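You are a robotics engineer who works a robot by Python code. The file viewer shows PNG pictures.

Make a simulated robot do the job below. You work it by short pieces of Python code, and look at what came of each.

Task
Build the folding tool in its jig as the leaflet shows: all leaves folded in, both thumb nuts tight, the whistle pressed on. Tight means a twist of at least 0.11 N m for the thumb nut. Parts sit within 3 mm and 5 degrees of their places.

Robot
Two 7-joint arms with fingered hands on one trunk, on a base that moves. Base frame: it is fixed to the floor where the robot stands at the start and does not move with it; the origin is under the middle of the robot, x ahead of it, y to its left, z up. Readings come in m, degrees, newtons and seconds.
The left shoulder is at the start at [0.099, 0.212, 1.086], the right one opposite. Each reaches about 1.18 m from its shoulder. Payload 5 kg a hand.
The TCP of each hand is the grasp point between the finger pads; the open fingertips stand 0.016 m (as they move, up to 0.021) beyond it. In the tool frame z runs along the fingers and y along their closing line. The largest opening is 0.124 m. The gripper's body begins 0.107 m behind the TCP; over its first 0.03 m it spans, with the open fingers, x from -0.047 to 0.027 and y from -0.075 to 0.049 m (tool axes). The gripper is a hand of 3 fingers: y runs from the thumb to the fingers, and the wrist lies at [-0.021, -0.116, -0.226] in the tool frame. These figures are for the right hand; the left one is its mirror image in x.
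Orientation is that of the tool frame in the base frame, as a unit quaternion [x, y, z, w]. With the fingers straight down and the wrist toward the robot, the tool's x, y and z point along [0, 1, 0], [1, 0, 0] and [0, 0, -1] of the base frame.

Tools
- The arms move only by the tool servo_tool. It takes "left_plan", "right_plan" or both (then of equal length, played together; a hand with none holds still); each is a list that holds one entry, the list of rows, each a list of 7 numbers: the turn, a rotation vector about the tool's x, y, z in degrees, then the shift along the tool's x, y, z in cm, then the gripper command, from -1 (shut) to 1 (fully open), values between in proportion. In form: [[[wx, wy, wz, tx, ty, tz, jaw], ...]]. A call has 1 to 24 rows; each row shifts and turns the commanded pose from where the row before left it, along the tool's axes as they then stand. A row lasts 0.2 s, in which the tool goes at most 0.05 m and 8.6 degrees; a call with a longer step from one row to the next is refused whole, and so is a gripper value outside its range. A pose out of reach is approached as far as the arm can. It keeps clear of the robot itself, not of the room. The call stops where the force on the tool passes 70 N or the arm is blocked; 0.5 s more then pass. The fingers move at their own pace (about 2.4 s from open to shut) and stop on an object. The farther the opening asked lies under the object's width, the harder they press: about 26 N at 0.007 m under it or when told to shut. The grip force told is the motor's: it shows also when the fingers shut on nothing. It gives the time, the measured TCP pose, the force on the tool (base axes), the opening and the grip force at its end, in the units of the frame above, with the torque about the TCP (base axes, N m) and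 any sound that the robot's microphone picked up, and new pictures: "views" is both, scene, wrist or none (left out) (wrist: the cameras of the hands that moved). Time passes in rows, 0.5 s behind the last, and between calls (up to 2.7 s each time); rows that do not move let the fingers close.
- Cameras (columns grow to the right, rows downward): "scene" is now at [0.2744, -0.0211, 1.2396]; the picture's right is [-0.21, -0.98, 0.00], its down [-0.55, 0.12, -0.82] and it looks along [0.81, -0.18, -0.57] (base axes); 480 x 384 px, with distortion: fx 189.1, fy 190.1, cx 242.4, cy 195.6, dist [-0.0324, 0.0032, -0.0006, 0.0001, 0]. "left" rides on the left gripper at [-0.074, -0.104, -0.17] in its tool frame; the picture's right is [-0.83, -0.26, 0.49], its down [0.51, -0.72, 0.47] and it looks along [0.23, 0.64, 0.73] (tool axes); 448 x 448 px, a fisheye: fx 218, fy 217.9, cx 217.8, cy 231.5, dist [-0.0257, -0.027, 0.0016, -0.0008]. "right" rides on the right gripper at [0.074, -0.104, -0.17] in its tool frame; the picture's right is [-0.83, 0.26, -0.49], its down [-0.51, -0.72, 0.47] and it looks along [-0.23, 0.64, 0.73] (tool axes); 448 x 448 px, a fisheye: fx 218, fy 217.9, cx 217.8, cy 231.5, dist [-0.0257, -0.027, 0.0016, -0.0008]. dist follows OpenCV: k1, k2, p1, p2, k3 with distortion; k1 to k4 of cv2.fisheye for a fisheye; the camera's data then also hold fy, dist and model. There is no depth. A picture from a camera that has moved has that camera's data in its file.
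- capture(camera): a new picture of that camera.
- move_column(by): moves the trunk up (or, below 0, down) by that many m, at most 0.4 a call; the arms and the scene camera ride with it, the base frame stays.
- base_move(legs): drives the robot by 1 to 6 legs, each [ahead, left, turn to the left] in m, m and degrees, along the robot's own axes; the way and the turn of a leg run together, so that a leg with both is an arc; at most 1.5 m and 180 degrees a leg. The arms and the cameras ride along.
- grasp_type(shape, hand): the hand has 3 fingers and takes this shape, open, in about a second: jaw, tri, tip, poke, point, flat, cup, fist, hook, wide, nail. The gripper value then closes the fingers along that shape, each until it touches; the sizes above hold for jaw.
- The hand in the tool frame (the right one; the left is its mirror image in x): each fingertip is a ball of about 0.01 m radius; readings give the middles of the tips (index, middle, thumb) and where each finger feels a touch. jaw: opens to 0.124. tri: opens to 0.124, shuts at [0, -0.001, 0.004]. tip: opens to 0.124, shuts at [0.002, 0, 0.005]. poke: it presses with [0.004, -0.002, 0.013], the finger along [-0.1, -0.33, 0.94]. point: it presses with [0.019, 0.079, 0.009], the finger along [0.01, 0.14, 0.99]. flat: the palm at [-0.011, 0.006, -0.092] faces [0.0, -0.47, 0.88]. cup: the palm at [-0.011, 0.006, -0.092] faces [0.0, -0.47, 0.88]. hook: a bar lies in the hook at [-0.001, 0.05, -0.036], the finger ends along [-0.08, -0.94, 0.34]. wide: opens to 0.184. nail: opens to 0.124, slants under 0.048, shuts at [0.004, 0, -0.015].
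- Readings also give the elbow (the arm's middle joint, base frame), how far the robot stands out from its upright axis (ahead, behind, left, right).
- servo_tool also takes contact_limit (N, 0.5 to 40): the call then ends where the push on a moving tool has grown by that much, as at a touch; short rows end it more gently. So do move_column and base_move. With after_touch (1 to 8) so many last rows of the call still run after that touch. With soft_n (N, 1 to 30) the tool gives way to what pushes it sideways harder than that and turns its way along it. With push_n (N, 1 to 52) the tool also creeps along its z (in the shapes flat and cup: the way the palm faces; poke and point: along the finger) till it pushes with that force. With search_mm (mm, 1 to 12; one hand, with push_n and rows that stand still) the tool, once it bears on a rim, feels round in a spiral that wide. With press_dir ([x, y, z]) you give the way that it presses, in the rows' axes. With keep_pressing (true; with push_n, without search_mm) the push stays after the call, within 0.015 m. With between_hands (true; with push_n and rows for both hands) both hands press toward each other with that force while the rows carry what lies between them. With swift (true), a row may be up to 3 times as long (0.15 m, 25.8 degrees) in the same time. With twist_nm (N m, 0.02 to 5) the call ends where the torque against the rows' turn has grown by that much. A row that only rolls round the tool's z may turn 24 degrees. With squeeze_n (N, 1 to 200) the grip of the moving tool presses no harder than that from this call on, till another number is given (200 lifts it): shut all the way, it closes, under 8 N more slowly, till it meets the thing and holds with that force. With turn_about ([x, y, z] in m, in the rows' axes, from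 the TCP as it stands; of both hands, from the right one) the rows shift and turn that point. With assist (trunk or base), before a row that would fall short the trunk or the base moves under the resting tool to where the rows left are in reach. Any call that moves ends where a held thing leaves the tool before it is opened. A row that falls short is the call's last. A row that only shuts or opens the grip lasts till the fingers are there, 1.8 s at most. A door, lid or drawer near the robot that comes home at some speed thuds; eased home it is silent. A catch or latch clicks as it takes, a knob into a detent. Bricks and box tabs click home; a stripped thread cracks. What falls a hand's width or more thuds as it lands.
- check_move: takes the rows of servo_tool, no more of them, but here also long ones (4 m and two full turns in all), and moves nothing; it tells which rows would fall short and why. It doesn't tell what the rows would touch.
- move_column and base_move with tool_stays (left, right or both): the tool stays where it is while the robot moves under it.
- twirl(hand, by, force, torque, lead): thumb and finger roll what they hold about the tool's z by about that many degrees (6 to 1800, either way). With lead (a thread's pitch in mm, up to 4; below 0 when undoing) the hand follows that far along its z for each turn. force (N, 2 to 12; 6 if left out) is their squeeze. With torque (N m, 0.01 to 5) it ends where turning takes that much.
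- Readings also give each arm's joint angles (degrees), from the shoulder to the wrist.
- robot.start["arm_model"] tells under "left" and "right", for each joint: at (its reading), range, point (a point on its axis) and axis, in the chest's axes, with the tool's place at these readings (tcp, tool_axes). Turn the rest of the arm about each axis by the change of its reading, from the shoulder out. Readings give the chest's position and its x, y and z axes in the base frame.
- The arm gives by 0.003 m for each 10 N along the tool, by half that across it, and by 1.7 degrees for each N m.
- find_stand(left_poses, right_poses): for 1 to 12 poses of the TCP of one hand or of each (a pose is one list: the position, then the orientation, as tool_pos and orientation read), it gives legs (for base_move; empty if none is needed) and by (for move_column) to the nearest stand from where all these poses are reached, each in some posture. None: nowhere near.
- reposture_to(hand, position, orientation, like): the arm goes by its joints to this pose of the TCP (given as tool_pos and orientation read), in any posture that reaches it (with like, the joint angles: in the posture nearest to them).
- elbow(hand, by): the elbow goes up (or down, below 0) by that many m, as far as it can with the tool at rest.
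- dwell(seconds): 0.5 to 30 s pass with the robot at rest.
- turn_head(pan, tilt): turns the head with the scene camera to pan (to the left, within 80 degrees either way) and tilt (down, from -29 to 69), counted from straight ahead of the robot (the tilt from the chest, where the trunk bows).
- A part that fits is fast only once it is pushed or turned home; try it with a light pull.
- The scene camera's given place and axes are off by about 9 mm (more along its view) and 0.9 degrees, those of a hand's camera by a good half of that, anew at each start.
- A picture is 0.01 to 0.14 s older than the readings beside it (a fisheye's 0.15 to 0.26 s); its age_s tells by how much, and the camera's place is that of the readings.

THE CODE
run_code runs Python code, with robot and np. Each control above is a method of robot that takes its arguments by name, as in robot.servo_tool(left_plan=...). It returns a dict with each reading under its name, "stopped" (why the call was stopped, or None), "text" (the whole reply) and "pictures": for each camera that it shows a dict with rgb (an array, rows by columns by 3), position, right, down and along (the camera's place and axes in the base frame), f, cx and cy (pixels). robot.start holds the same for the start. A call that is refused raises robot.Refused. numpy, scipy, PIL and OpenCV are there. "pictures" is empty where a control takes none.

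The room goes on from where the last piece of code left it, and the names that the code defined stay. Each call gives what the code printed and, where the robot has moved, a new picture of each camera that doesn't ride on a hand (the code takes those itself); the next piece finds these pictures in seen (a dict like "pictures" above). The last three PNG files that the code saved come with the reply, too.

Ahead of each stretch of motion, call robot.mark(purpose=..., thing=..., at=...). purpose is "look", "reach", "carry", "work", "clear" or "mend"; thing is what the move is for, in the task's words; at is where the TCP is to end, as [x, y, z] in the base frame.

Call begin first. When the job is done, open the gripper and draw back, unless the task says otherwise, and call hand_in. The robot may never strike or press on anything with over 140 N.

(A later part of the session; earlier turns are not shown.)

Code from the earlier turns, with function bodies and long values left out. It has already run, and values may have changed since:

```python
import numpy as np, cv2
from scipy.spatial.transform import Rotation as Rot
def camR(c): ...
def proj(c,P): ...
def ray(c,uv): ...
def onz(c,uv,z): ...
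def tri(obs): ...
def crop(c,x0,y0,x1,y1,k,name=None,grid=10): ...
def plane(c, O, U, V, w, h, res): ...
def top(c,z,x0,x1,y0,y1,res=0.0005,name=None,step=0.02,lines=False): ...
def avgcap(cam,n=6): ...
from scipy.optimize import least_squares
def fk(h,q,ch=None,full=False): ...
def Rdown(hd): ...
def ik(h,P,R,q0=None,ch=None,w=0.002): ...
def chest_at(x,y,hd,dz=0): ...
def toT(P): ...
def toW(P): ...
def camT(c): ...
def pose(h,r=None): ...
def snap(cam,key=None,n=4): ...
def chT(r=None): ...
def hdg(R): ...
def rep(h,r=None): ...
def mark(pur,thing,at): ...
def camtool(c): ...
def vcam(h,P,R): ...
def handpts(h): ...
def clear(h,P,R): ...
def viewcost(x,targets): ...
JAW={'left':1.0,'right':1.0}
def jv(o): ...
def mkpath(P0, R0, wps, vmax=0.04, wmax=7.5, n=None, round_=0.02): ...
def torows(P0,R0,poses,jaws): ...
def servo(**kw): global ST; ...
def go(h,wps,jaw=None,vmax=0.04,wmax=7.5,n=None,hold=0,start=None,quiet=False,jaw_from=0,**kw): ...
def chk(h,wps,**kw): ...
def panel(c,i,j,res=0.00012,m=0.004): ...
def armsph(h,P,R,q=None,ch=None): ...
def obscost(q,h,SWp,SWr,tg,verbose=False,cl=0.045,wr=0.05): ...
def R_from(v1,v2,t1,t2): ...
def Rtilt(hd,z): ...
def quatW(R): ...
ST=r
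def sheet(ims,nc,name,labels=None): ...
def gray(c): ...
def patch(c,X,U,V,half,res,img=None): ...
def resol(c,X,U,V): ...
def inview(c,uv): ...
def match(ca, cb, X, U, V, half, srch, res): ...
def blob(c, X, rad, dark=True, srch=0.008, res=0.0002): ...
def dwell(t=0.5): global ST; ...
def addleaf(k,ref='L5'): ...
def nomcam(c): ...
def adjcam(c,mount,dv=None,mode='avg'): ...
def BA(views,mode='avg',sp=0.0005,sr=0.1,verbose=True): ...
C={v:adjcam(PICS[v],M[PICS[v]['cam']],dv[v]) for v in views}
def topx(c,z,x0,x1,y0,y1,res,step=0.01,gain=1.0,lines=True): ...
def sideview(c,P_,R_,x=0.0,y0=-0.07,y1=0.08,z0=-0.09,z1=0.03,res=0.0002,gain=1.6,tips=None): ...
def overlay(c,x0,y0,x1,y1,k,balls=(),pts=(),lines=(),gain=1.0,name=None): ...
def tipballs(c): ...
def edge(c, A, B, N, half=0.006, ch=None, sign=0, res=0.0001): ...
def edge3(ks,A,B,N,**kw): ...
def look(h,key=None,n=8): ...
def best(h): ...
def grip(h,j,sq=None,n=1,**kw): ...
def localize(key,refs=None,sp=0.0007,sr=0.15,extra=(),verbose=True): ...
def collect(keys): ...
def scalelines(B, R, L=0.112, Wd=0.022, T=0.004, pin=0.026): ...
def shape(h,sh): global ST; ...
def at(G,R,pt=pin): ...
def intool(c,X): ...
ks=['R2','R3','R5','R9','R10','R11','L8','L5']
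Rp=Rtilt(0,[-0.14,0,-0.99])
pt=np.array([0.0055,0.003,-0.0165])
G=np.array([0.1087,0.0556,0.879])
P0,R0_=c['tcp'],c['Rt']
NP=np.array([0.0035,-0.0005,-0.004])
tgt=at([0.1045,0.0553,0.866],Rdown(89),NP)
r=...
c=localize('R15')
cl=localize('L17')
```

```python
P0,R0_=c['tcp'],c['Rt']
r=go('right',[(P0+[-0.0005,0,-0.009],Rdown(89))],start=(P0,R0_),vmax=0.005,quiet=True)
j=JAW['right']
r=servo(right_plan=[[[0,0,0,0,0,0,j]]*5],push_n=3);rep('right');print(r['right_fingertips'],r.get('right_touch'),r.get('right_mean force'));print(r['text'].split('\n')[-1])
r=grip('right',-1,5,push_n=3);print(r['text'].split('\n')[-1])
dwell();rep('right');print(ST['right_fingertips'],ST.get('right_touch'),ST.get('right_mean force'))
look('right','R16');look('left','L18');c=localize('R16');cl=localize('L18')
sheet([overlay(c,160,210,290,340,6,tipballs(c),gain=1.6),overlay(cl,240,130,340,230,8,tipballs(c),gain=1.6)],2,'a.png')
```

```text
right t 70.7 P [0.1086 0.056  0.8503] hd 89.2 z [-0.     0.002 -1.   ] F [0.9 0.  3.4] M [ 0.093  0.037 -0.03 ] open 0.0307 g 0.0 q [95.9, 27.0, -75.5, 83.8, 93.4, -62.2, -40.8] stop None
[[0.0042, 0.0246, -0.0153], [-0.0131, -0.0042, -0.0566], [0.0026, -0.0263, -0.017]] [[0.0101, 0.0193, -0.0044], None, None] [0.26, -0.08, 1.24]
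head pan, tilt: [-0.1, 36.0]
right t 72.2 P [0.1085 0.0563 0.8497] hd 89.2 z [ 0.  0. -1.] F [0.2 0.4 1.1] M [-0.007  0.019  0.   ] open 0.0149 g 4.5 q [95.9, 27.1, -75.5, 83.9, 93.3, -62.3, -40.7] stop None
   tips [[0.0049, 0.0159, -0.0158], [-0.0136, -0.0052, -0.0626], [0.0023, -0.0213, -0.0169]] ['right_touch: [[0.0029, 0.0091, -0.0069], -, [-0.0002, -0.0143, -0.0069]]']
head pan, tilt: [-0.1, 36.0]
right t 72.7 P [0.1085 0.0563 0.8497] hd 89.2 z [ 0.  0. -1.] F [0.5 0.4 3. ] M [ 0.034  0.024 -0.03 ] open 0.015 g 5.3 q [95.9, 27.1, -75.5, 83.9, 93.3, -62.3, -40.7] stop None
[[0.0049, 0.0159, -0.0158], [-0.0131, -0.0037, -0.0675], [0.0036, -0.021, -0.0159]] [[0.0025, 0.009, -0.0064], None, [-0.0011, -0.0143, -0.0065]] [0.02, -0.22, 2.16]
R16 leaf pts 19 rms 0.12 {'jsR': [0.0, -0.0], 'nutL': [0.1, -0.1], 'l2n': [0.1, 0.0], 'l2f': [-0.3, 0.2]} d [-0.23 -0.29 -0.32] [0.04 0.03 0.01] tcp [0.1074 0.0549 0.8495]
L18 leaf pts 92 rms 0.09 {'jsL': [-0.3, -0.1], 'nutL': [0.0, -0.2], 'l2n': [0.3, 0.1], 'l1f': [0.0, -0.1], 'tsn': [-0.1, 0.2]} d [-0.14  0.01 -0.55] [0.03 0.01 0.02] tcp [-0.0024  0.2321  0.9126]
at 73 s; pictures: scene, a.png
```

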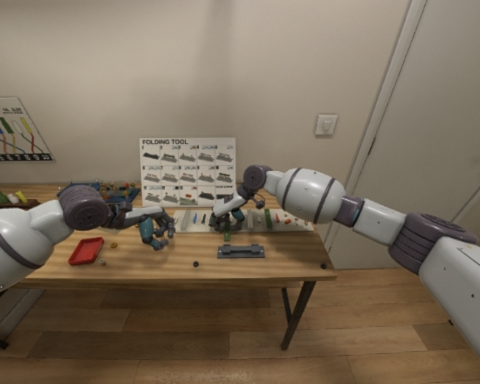

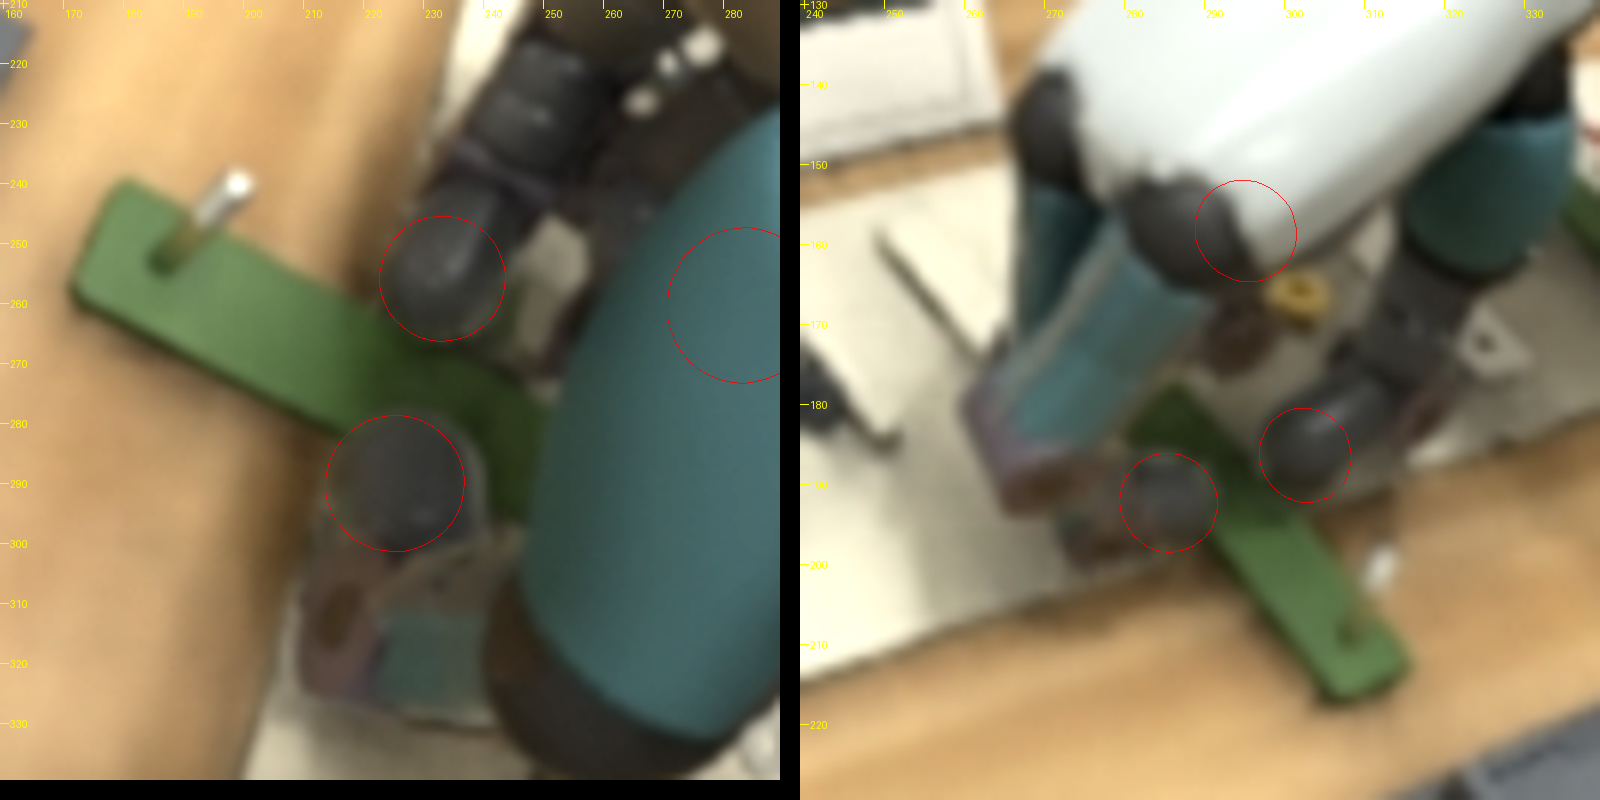

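```python
mark('carry','green scale with the two pins',[0.0045,0.001,0.868])
r=servo(right_plan=[[[0,0,0,0,0,-0.4,-1]]+[[0,0,0,0,0,-0.8,-1]]*3]);dwell();rep('right');print(ST['right_fingertips'],ST.get('right_touch'),ST.get('right_mean force'))
look('right','R17');look('left','L19');c=localize('R17');cl=localize('L19')
sheet([overlay(c,160,210,290,340,6,tipballs(c),gain=1.6),overlay(cl,240,120,340,220,8,tipballs(c),gain=1.6)],2,'a.png')
```

```text
right t 74.4 P [0.1072 0.0556 0.8777] hd 89.2 z [ 0.  0. -1.] F [-0.4 -0.1 -0.5] M [-0.024  0.034  0.02 ] open 0.0147 g 4.8 q [97.3, 27.2, -74.5, 84.9, 93.7, -64.0, -39.2] stop None
[[0.0048, 0.0158, -0.014], [-0.0132, -0.0047, -0.0684], [0.0018, -0.0207, -0.0162]] [[-0.0018, 0.0085, -0.0064], None, [-0.0024, -0.0132, -0.006]] [-0.2, 0.27, -0.4]
R17 leaf pts 20 rms 0.16 {'jsR': [0.0, 0.1], 'nutL': [-0.0, -0.1], 'l2n': [0.1, 0.0], 'l2f': [-0.2, 0.2], 'tsn': [-0.1, -0.2], 'tsf': [0.0, 0.0]} d [-0.13  0.34 -0.62] [-0.    0.04  0.  ] tcp [0.1079 0.0562 0.8766]
L19 leaf pts 92 rms 0.08 {'jsL': [-0.2, -0.1], 'nutL': [-0.0, -0.0], 'l1f': [0.1, -0.2], 'tsn': [0.0, 0.1]} d [-0.12  0.24 -0.75] [-0.01 -0.03  0.02] tcp [-0.0021  0.2323  0.9123]
at 74 s; pictures: scene, a.png
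```

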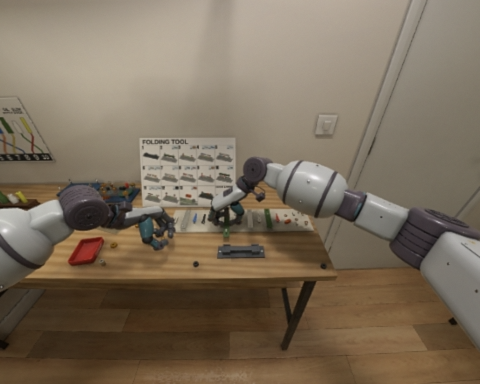

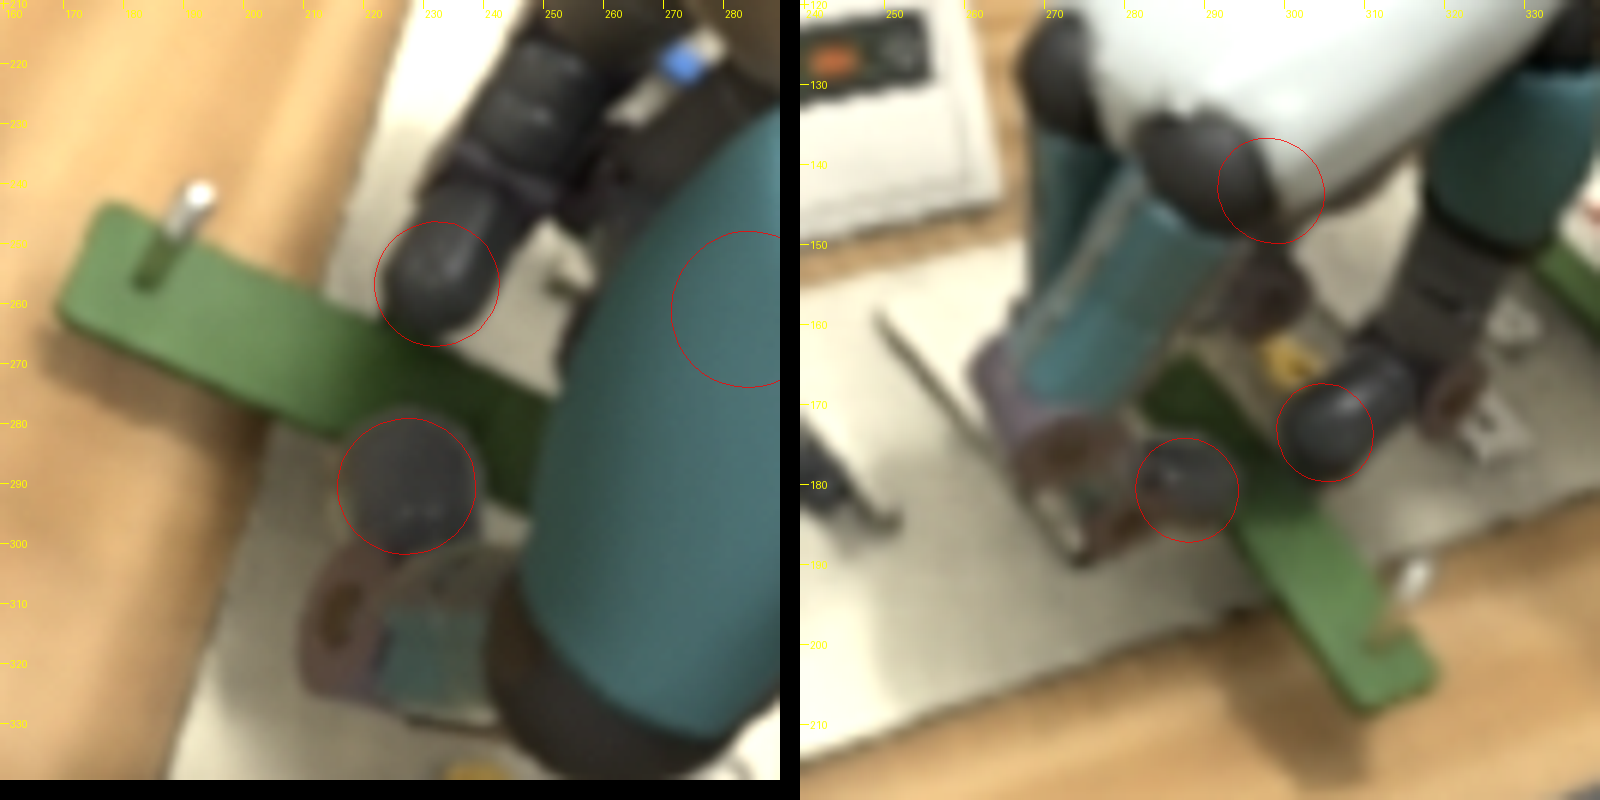

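```python
for ka,kb,o in(('R15','L17',[((192.3,243),(311,199.7)),((181,254.5),(307.5,210.5))]),('R16','L18',[((199.3,240),(312.7,199)),((186.8,252.8),(309,209))]),('R17','L19',[((193,241.7),(316.7,190.5)),((184,256),(310.5,200.5))])):
    for a,b in o:
        X,e=tri([(C[ka],a),(C[kb],b)]);print(ka,X,intool(C[ka],X),e)
def scale_pose(c,x,y,z,yaw,pitch,roll):
    R=c['Rt']@Rot.from_euler('zyx',[yaw,pitch,roll],degrees=True).as_matrix()@np.diag([1,-1,-1.]);return c['tcp']+c['Rt']@[x,y,z],R
def polyfit_edges(cs,fpose,x0,sig,edges,ch,iters=3,half=0.0025):
    x=np.array(x0,float)
    for it in range(iters):
        B,R=fpose(x);obs=[]
        for ci,A_,B_,N_ in edges:
            c_=cs[ci];e=edge(c_,B+R@A_,B+R@B_,R@N_,half=half,ch=ch,sign=-1)
            if e: m=(np.array(A_)+B_)/2;obs.append((ci,m,np.array(B_)-A_,proj(c_,B+R@(m+e[0]*np.array(N_))),e))
        def f(x):
            B,R=fpose(x);o=[]
            for ci,m,d,uv,e in obs:
                a,b=proj(cs[ci],[B+R@m,B+R@(m+d*0.01)]);t=(b-a)/np.linalg.norm(b-a);o.append((t[0]*(uv-a)[1]-t[1]*(uv-a)[0])/0.25)
            return np.r_[o,(x-x0)/sig]
        r_=least_squares(f,x,loss='soft_l1',x_scale=sig);x=r_.x
    print('res',(r_.fun[:len(obs)]*0.25).round(2));return x
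B,Rs=scale_pose(c,0.0025,-0.0025,-0.0085,-2,-3,0)
sheet([overlay(c,160,225,260,310,9,lines=scalelines(B,Rs,pin=0.0245),gain=1.6),overlay(cl,265,145,335,220,10,lines=scalelines(B,Rs,pin=0.0245),gain=1.6)],2,'a.png')
```

```text
R15 [0.0608 0.0562 0.8852] [ 0.048   0.     -0.0233] [array([-0.1, -0. ]), array([-0., -0.])]
R15 [0.0599 0.0555 0.8608] [ 0.0488 -0.0007  0.001 ] [array([-0.4, -0. ]), array([-0.1, -0.2])]
R16 [0.0608 0.0525 0.8855] [ 0.0465 -0.0031 -0.0359] [array([-0.2, -0. ]), array([-0.1, -0.1])]
R16 [0.0606 0.0515 0.8617] [ 0.0467 -0.004  -0.0121] [array([-0., -0.]), array([-0., -0.])]
R17 [0.0588 0.0542 0.9059] [ 0.0491 -0.0027 -0.0293] [array([-0., -0.]), array([-0., -0.])]
R17 [0.0622 0.054  0.8802] [ 0.0457 -0.0029 -0.0036] [array([0.5, 0. ]), array([0.2, 0.3])]
at 74 s; pictures: a.png
```

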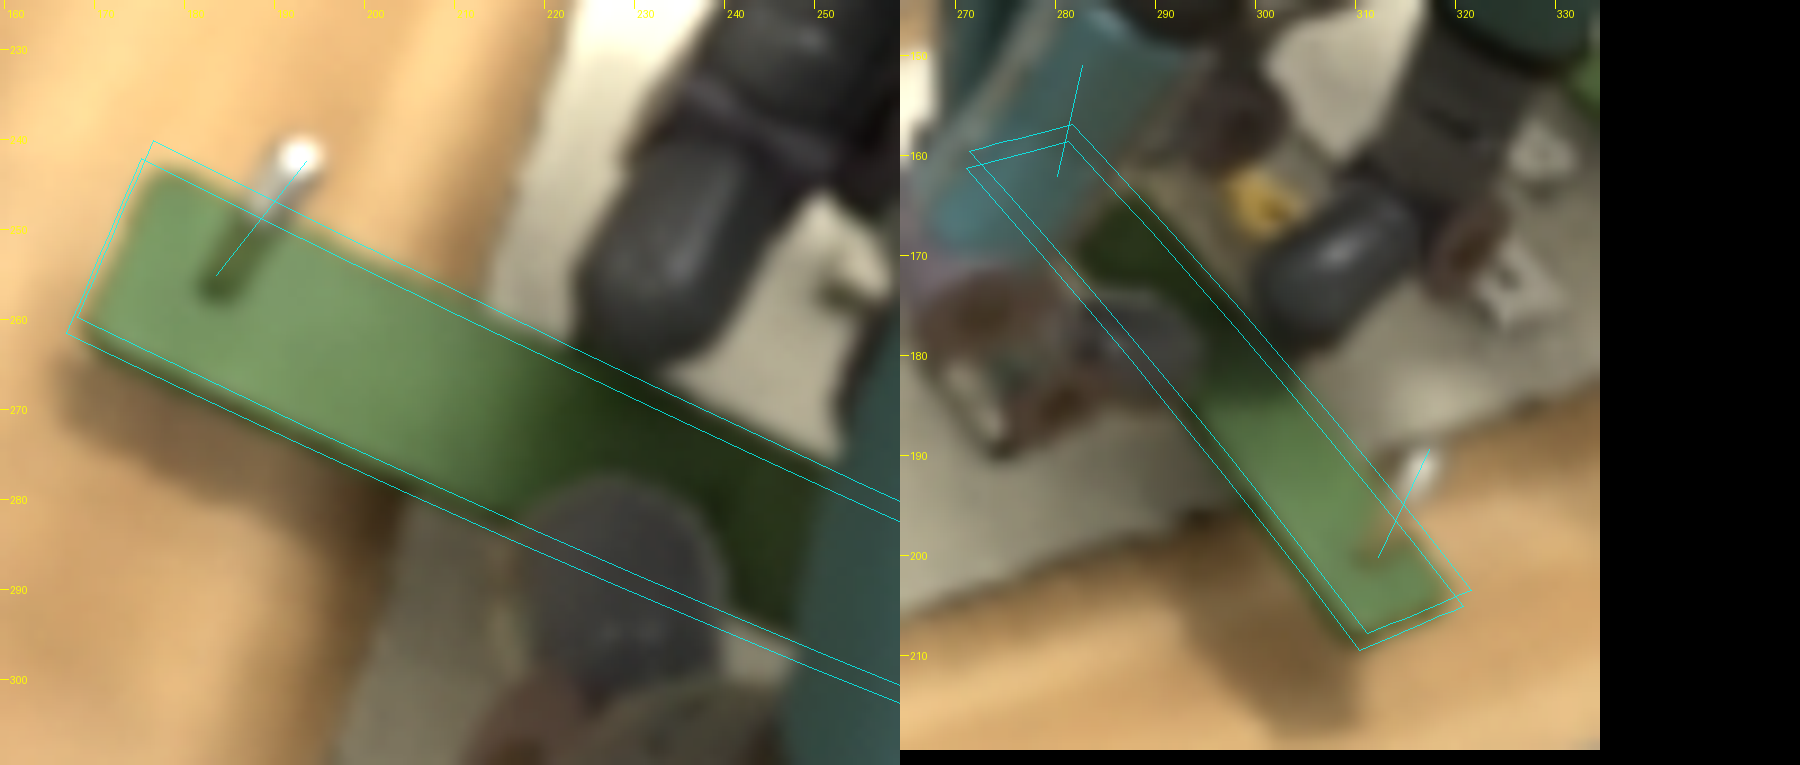

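```python
r=grip('right',-1,9);print(r['t'])
look('right','R18');look('left','L20');c=localize('R18');cl=localize('L20')
sheet([overlay(C['R17'],160,225,260,310,8,gain=1.6),overlay(c,160,225,260,310,8,gain=1.6),overlay(C['L19'],265,145,335,220,9,gain=1.6),overlay(cl,265,145,335,220,9,gain=1.6)],2,'a.png')
```

```text
right t 74.9 P [0.1071 0.0557 0.8777] hd 89.2 z [ 0.  0. -1.] F [-0.3  0.1 -0.7] M [0.   0.   0.02] open 0.0143 g 8.8 q [97.3, 27.2, -74.5, 84.9, 93.7, -64.0, -39.2] stop None
   tips [[0.0048, 0.0158, -0.014], [-0.0132, -0.003, -0.0706], [0.0025, -0.0208, -0.0157]] ['right_touch: [[-0.0008, 0.0079, -0.0067], -, [-0.003, -0.0129, -0.0063]]']
74.9
R18 leaf pts 20 rms 0.17 {'jsR': [-0.0, 0.1], 'nutL': [0.0, -0.1], 'l2n': [0.2, 0.0], 'l2f': [-0.2, 0.2], 'tsn': [-0.0, -0.2], 'tsf': [-0.0, 0.0]} d [-0.03  0.32 -0.45] [0.   0.04 0.01] tcp [0.108  0.0562 0.8768]
L20 leaf pts 92 rms 0.08 {'jsL': [-0.2, -0.1], 'nutL': [-0.1, -0.1], 'l1f': [0.1, -0.0], 'tsn': [0.0, 0.1]} d [-0.12  0.2  -0.74] [-0.01 -0.04  0.02] tcp [-0.0021  0.2323  0.9123]
at 75 s; pictures: scene, a.png
```

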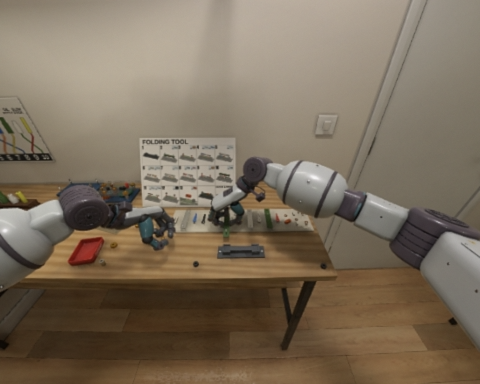

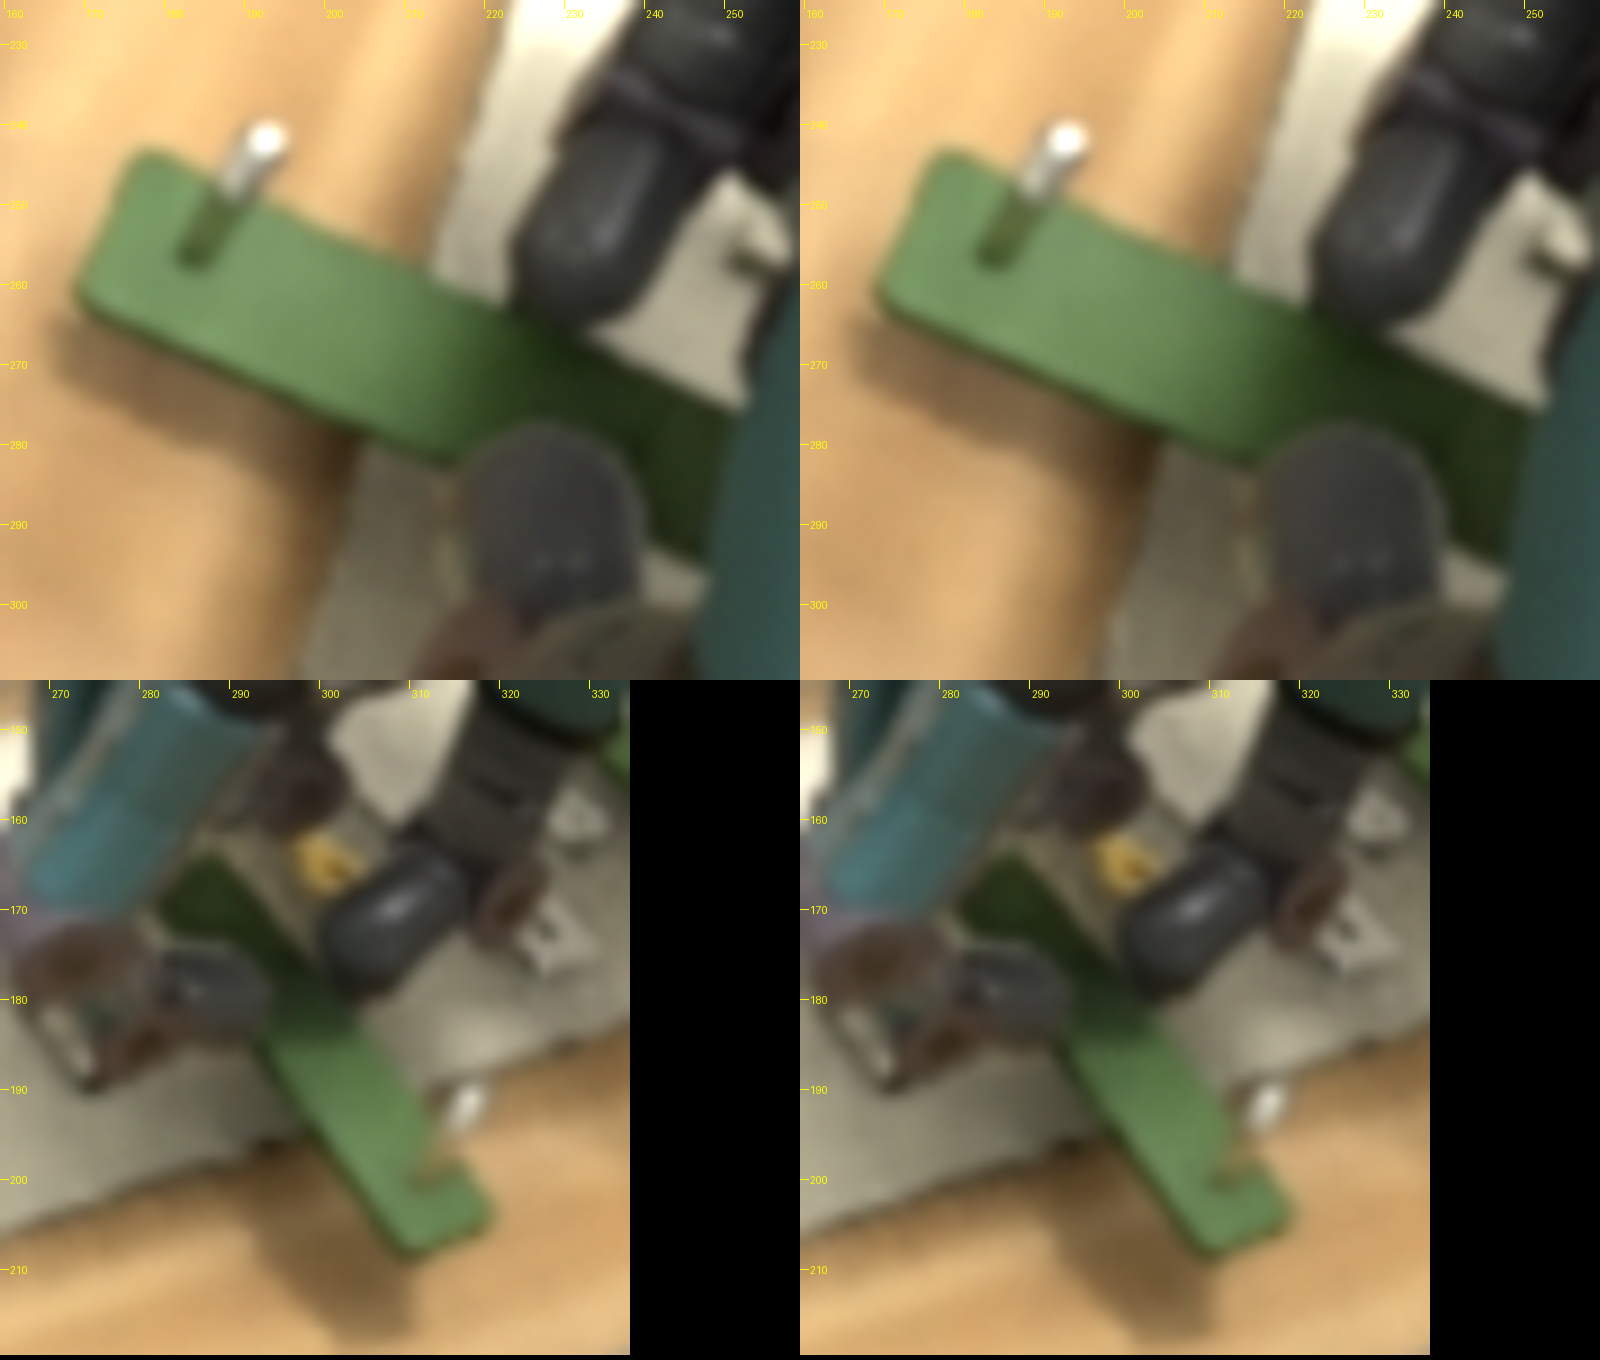

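```python
def held(x,y,z,yaw,pitch,roll):
    # pose of a part (x long, z up) in the tool frame
    return np.array([x,y,z]),Rot.from_euler('zyx',[yaw,pitch,roll],degrees=True).as_matrix()@np.diag([1,-1,-1.])
def hand_for(B,Rb,Hd):
    R=Rb@Hd[1].T;return np.array(B)-R@Hd[0],R
Hs=held(0.0016,-0.0025,-0.0075,-0.3,-5.9,0)
def inworld(c,Hd): return c['tcp']+c['Rt']@Hd[0],c['Rt']@Hd[1]
sheet([overlay(c,160,225,260,310,9,lines=scalelines(*inworld(c,Hs),L=0.111,pin=0.0265),gain=1.6),overlay(cl,265,145,335,220,10,lines=scalelines(*inworld(c,Hs),L=0.111,pin=0.0265),gain=1.6)],2,'a.png')
RZ=lambda a:Rot.from_euler('z',a,degrees=True).as_matrix()
JC=np.array([0.0045,0.001,0.8715])
hov=hand_for(JC+[0,0,0.004+0.008],RZ(90),Hs);print(hov)
P0,R0_=c['tcp'],c['Rt']
r=go('right',[hand_for([0.085,0.045,0.893],RZ(165),Hs),hand_for([0.02,0.006,0.893],RZ(100),Hs),hov],start=(P0,R0_),vmax=0.02,wmax=6)
dwell();print(ST.get('right_touch'))
look('right','R19');look('left','L21');c=localize('R19');cl=localize('L21')
sl=scalelines(*inworld(c,Hs),L=0.111,pin=0.0265)
sheet([overlay(c,150,215,270,315,8,gain=1.8),overlay(cl,300,175,390,265,9,gain=1.8),overlay(c,150,215,270,315,8,lines=sl,gain=1.8),overlay(cl,300,175,390,265,9,lines=sl,gain=1.8)],2,'b.png')
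print(inworld(c,Hs))
```

```text
(array([0.007 , 0.0002, 0.8759]), array([[ 0.0052,  1.    ,  0.0005],
       [ 0.9947, -0.0052,  0.1028],
       [ 0.1028, -0.    , -0.9947]]))
right t 79.0 P [0.0065 0.0004 0.877 ] hd -0.6 z [ 0.005  0.106 -0.994] F [-0.3  1.  -0.1] M [-0.028 -0.011  0.01 ] open 0.014 g 8.9 q [89.2, 37.1, -75.9, 122.2, 32.9, -86.6, 81.4] stop None
   err mm [-0.5  0.2  1.1] deg [ 0.17 -0.22 -0.26] rows 18
[[-0.0009, 0.0083, -0.0058], None, [-0.0029, -0.0138, -0.0065]]
R19 leaf pts 68 rms 0.11 {'jsL': [-0.0, -0.4], 'nutL': [0.0, -0.0], 'l1n': [-0.0, 0.0]} d [1.28 0.2  0.06] [0.1  0.07 0.02] tcp [ 0.0067 -0.0002  0.8762]
L21 leaf pts 92 rms 0.08 {'jsL': [-0.2, -0.2], 'nutL': [-0.1, -0.1], 'l2n': [-0.0, 0.1], 'l1f': [0.1, -0.1], 'tsf': [0.5, 0.0]} d [-0.17  0.49 -0.64] [-0.03 -0.02 -0.01] tcp [-0.0021  0.2326  0.9124]
(array([0.0042, 0.0006, 0.8838]), array([[ 0.002 , -1.    , -0.002 ],
       [ 1.    ,  0.002 , -0.0027],
       [ 0.0027, -0.002 ,  1.    ]]))
at 79 s; pictures: scene, a.png, b.png
```

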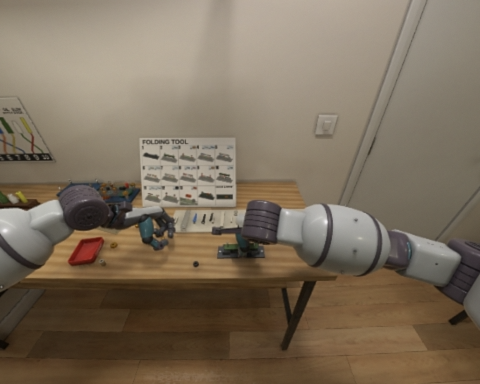

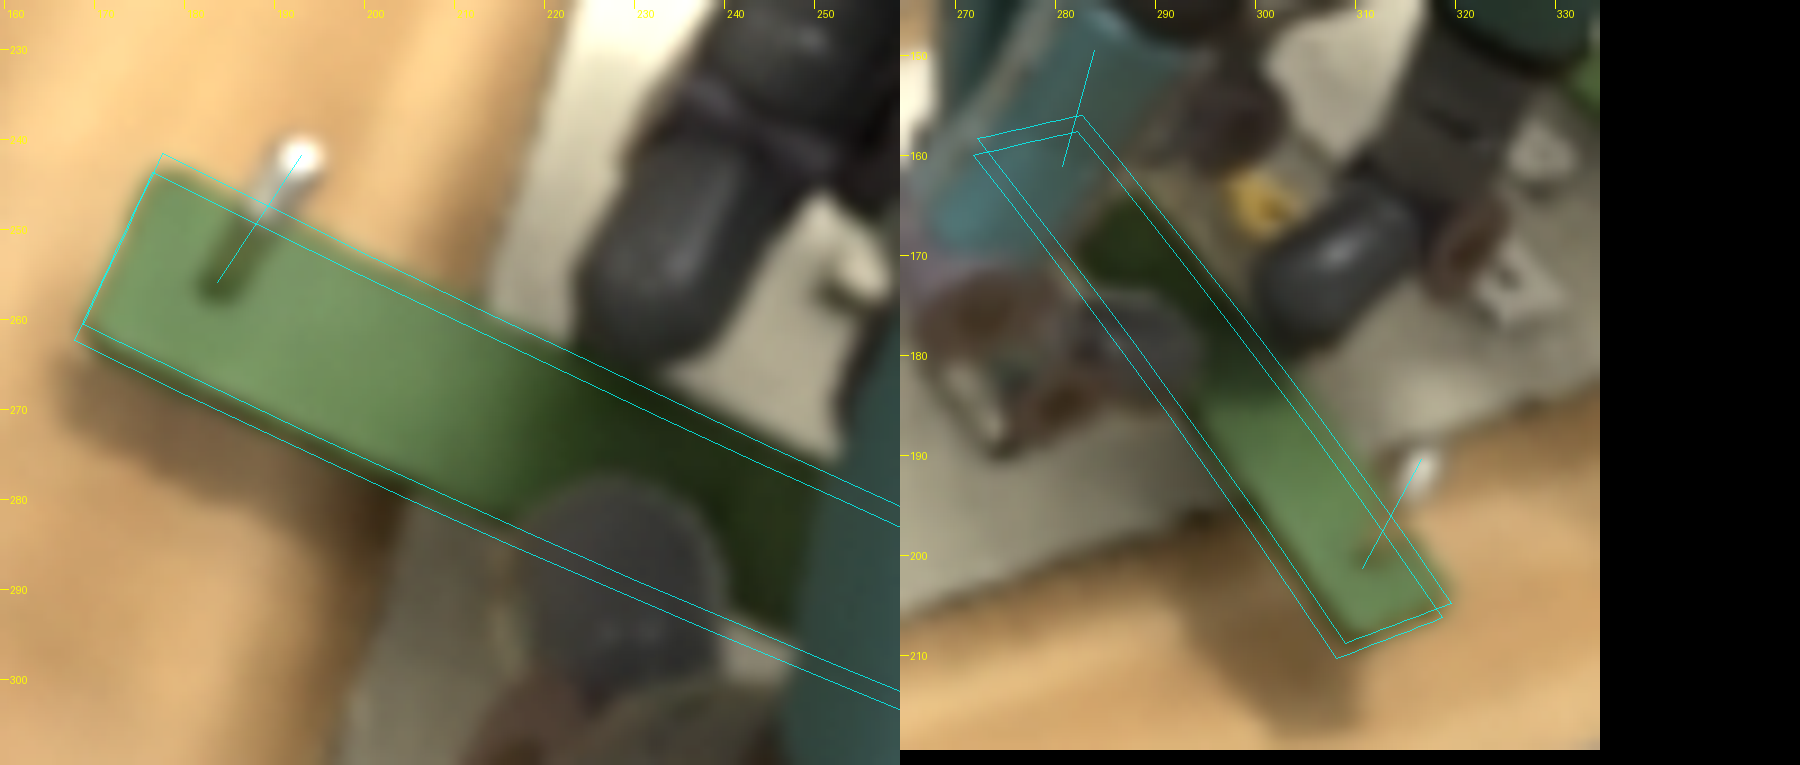

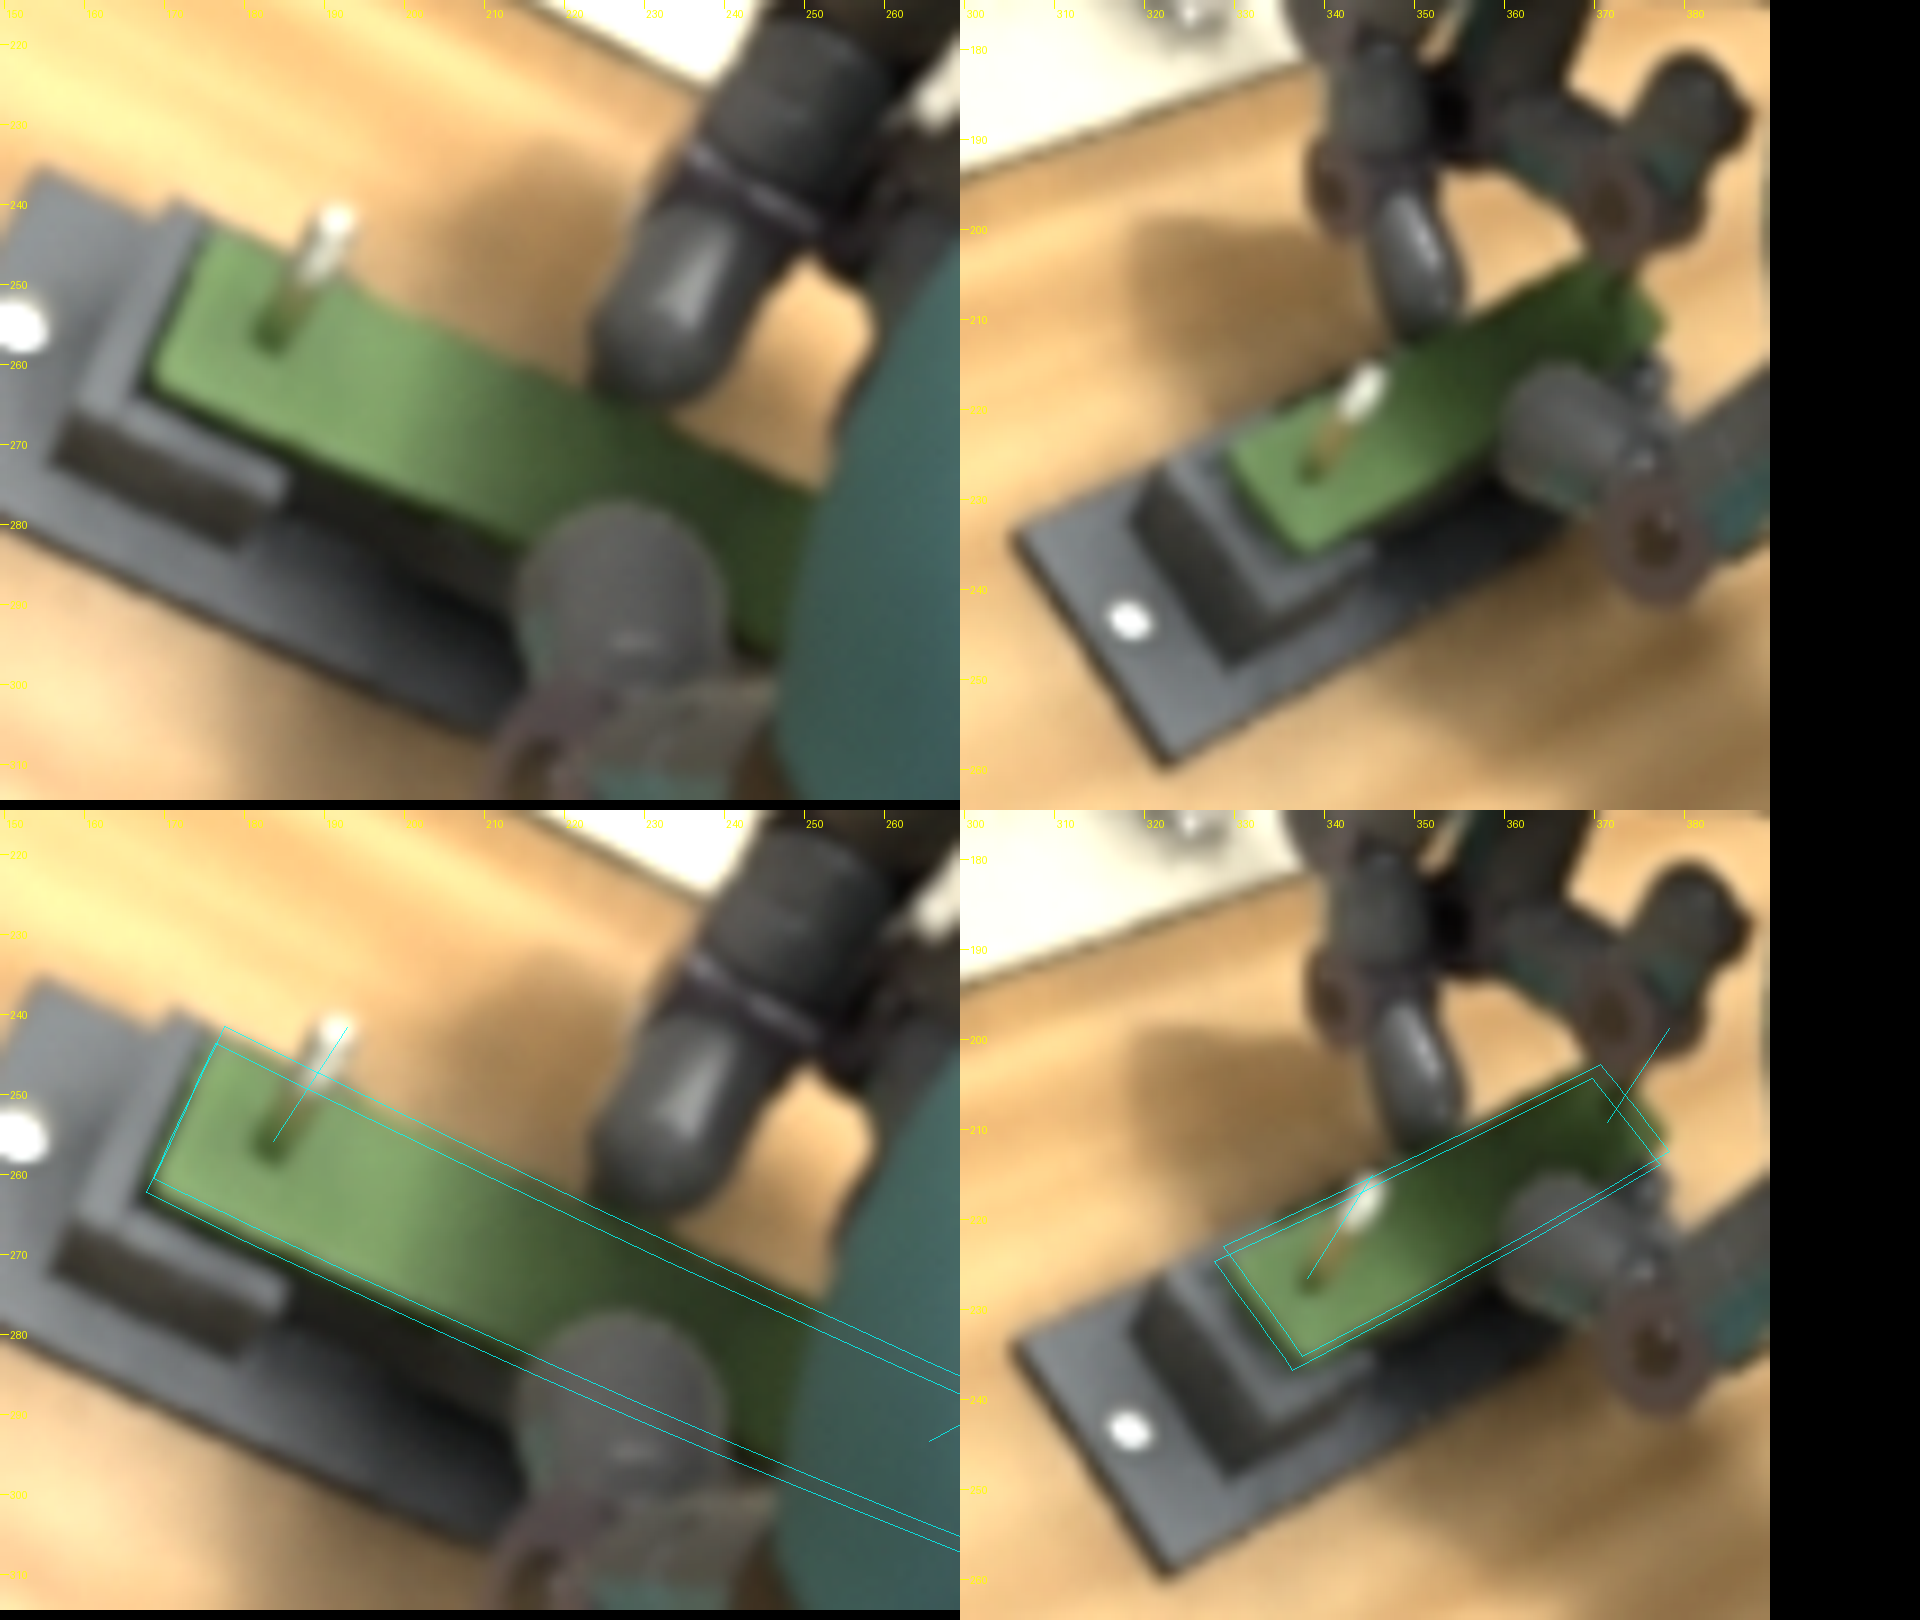

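```python
GRN=[-0.5,1,-0.5]
def fit_edges(cs,fpose,x0,sig,edges,pts=(),iters=3,half=0.003):
    x=np.array(x0,float);x0=x.copy();sig=np.array(sig,float)
    for it in range(iters):
        obs=[]
        for k,(ci,fe,ch,sg) in enumerate(edges):
            A_,B_,N_=fe(x);B,R=fpose(x);c_=cs[ci];e=edge(c_,B+R@A_,B+R@B_,R@N_,half=half,ch=ch,sign=sg)
            if e: obs.append((ci,fe,proj(c_,B+R@((np.array(A_)+B_)/2+e[0]*np.array(N_)))))
        def f(x):
            B,R=fpose(x);o=[]
            for ci,fe,uv in obs:
                A_,B_,N_=map(np.array,fe(x));m=(A_+B_)/2
                a,b,n=proj(cs[ci],[B+R@m,B+R@(m+(B_-A_)*0.01),B+R@(m+N_*0.001)]);t=(b-a)/np.linalg.norm(b-a);t=np.array([-t[1],t[0]]);t*=np.sign(t@(n-a));o.append(t@(uv-a)/0.25)
            for ci,fp,uv,sg in pts: o+=list((proj(cs[ci],B+R@fp(x))-uv)/sg)
            return np.r_[o,(x-x0)/sig]
        r_=least_squares(f,x,loss='soft_l1',x_scale=sig);x=r_.x
    sd=np.sqrt(np.diag(np.linalg.inv(r_.jac.T@r_.jac)))
    print('res px',(r_.fun[:len(obs)]*0.25).round(2),r_.fun[len(obs):-len(x)].round(1));print('x',x,'sd',sd);return x
fp_=lambda x:(x[:3],Rot.from_euler('ZYX',[90+x[3],x[4],x[5]],degrees=True).as_matrix())
side=lambda a,b,s_:(lambda x:([a,s_*x[7]/2,0],[b,s_*x[7]/2,0],[0,s_,0]))
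end=lambda s_,a=-0.006,b=0.006:(lambda x:([s_*x[6]/2,a,0],[s_*x[6]/2,b,0],[s_,0,0]))
E=[(0,side(0.044,0.051,-1),GRN,-1),(0,side(0.018,0.034,-1),GRN,-1),(0,side(-0.015,-0.005,-1),GRN,-1),(0,side(0.036,0.05,1),GRN,-1),(0,side(0.012,0.03,1),GRN,-1),(0,end(1),GRN,-1),
(1,side(0.036,0.05,-1),GRN,-1),(1,side(-0.035,-0.015,-1),GRN,-1),(1,side(0.036,0.05,1),GRN,-1),(1,side(0.018,0.034,1),GRN,-1),(1,end(1),GRN,-1),(1,end(-1,0.002,0.007),GRN,-1)]
pt_=[(0,lambda x:np.array([0.045,0,x[8]]),np.array([191.7,241.8]),0.3),(1,lambda x:np.array([0.045,0,x[8]]),np.array([345.2,216.3]),0.4)]
xs=fit_edges([c,cl],fp_,[0.0042,0.0006,0.8835,0,1,0,0.111,0.0215,0.026],[.002,.002,.0007,2,3,2,.001,.001,.001],E,pt_)
sl=scalelines(*fp_(xs),L=xs[6],Wd=xs[7],pin=xs[8])
def jiglines(JC=JC,zt=0.874):
    sub=lambda A:np.vstack([np.linspace(A[i],A[i+1],10) for i in range(len(A)-1)])
    L=[]
    for s_ in(1,-1):
        for a,b in((0.0115,0.0565),(0.0155,0.0605)):
            L.append(sub(np.array([[-a,s_*0.036,0],[-a,s_*b,0],[a,s_*b,0],[a,s_*0.036,0]])+[JC[0],JC[1],zt]))
    return L
sheet([overlay(c,150,215,270,315,8,lines=sl+jiglines(),gain=1.8),overlay(cl,300,175,390,265,9,lines=sl+jiglines(),gain=1.8),overlay(C['R11'],150,340,330,420,5,lines=jiglines(),gain=2.2),overlay(C['L19'],300,175,390,265,9,lines=jiglines(),gain=2.2)],2,'b.png')
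```

```text
res px [-0.    0.27  0.12 -0.11 -0.02 -0.04 -0.25 -0.26  0.25  0.11  0.72  0.03] [-0.7  0.5 -0.4 -1.4]
x [0.0037 0.0007 0.8838 0.0457 1.8585 0.0952 0.1123 0.0231 0.0277] sd [0.0004 0.0003 0.0006 0.4464 0.4911 1.2215 0.0007 0.0003 0.001 ]
at 79 s; pictures: b.png
```

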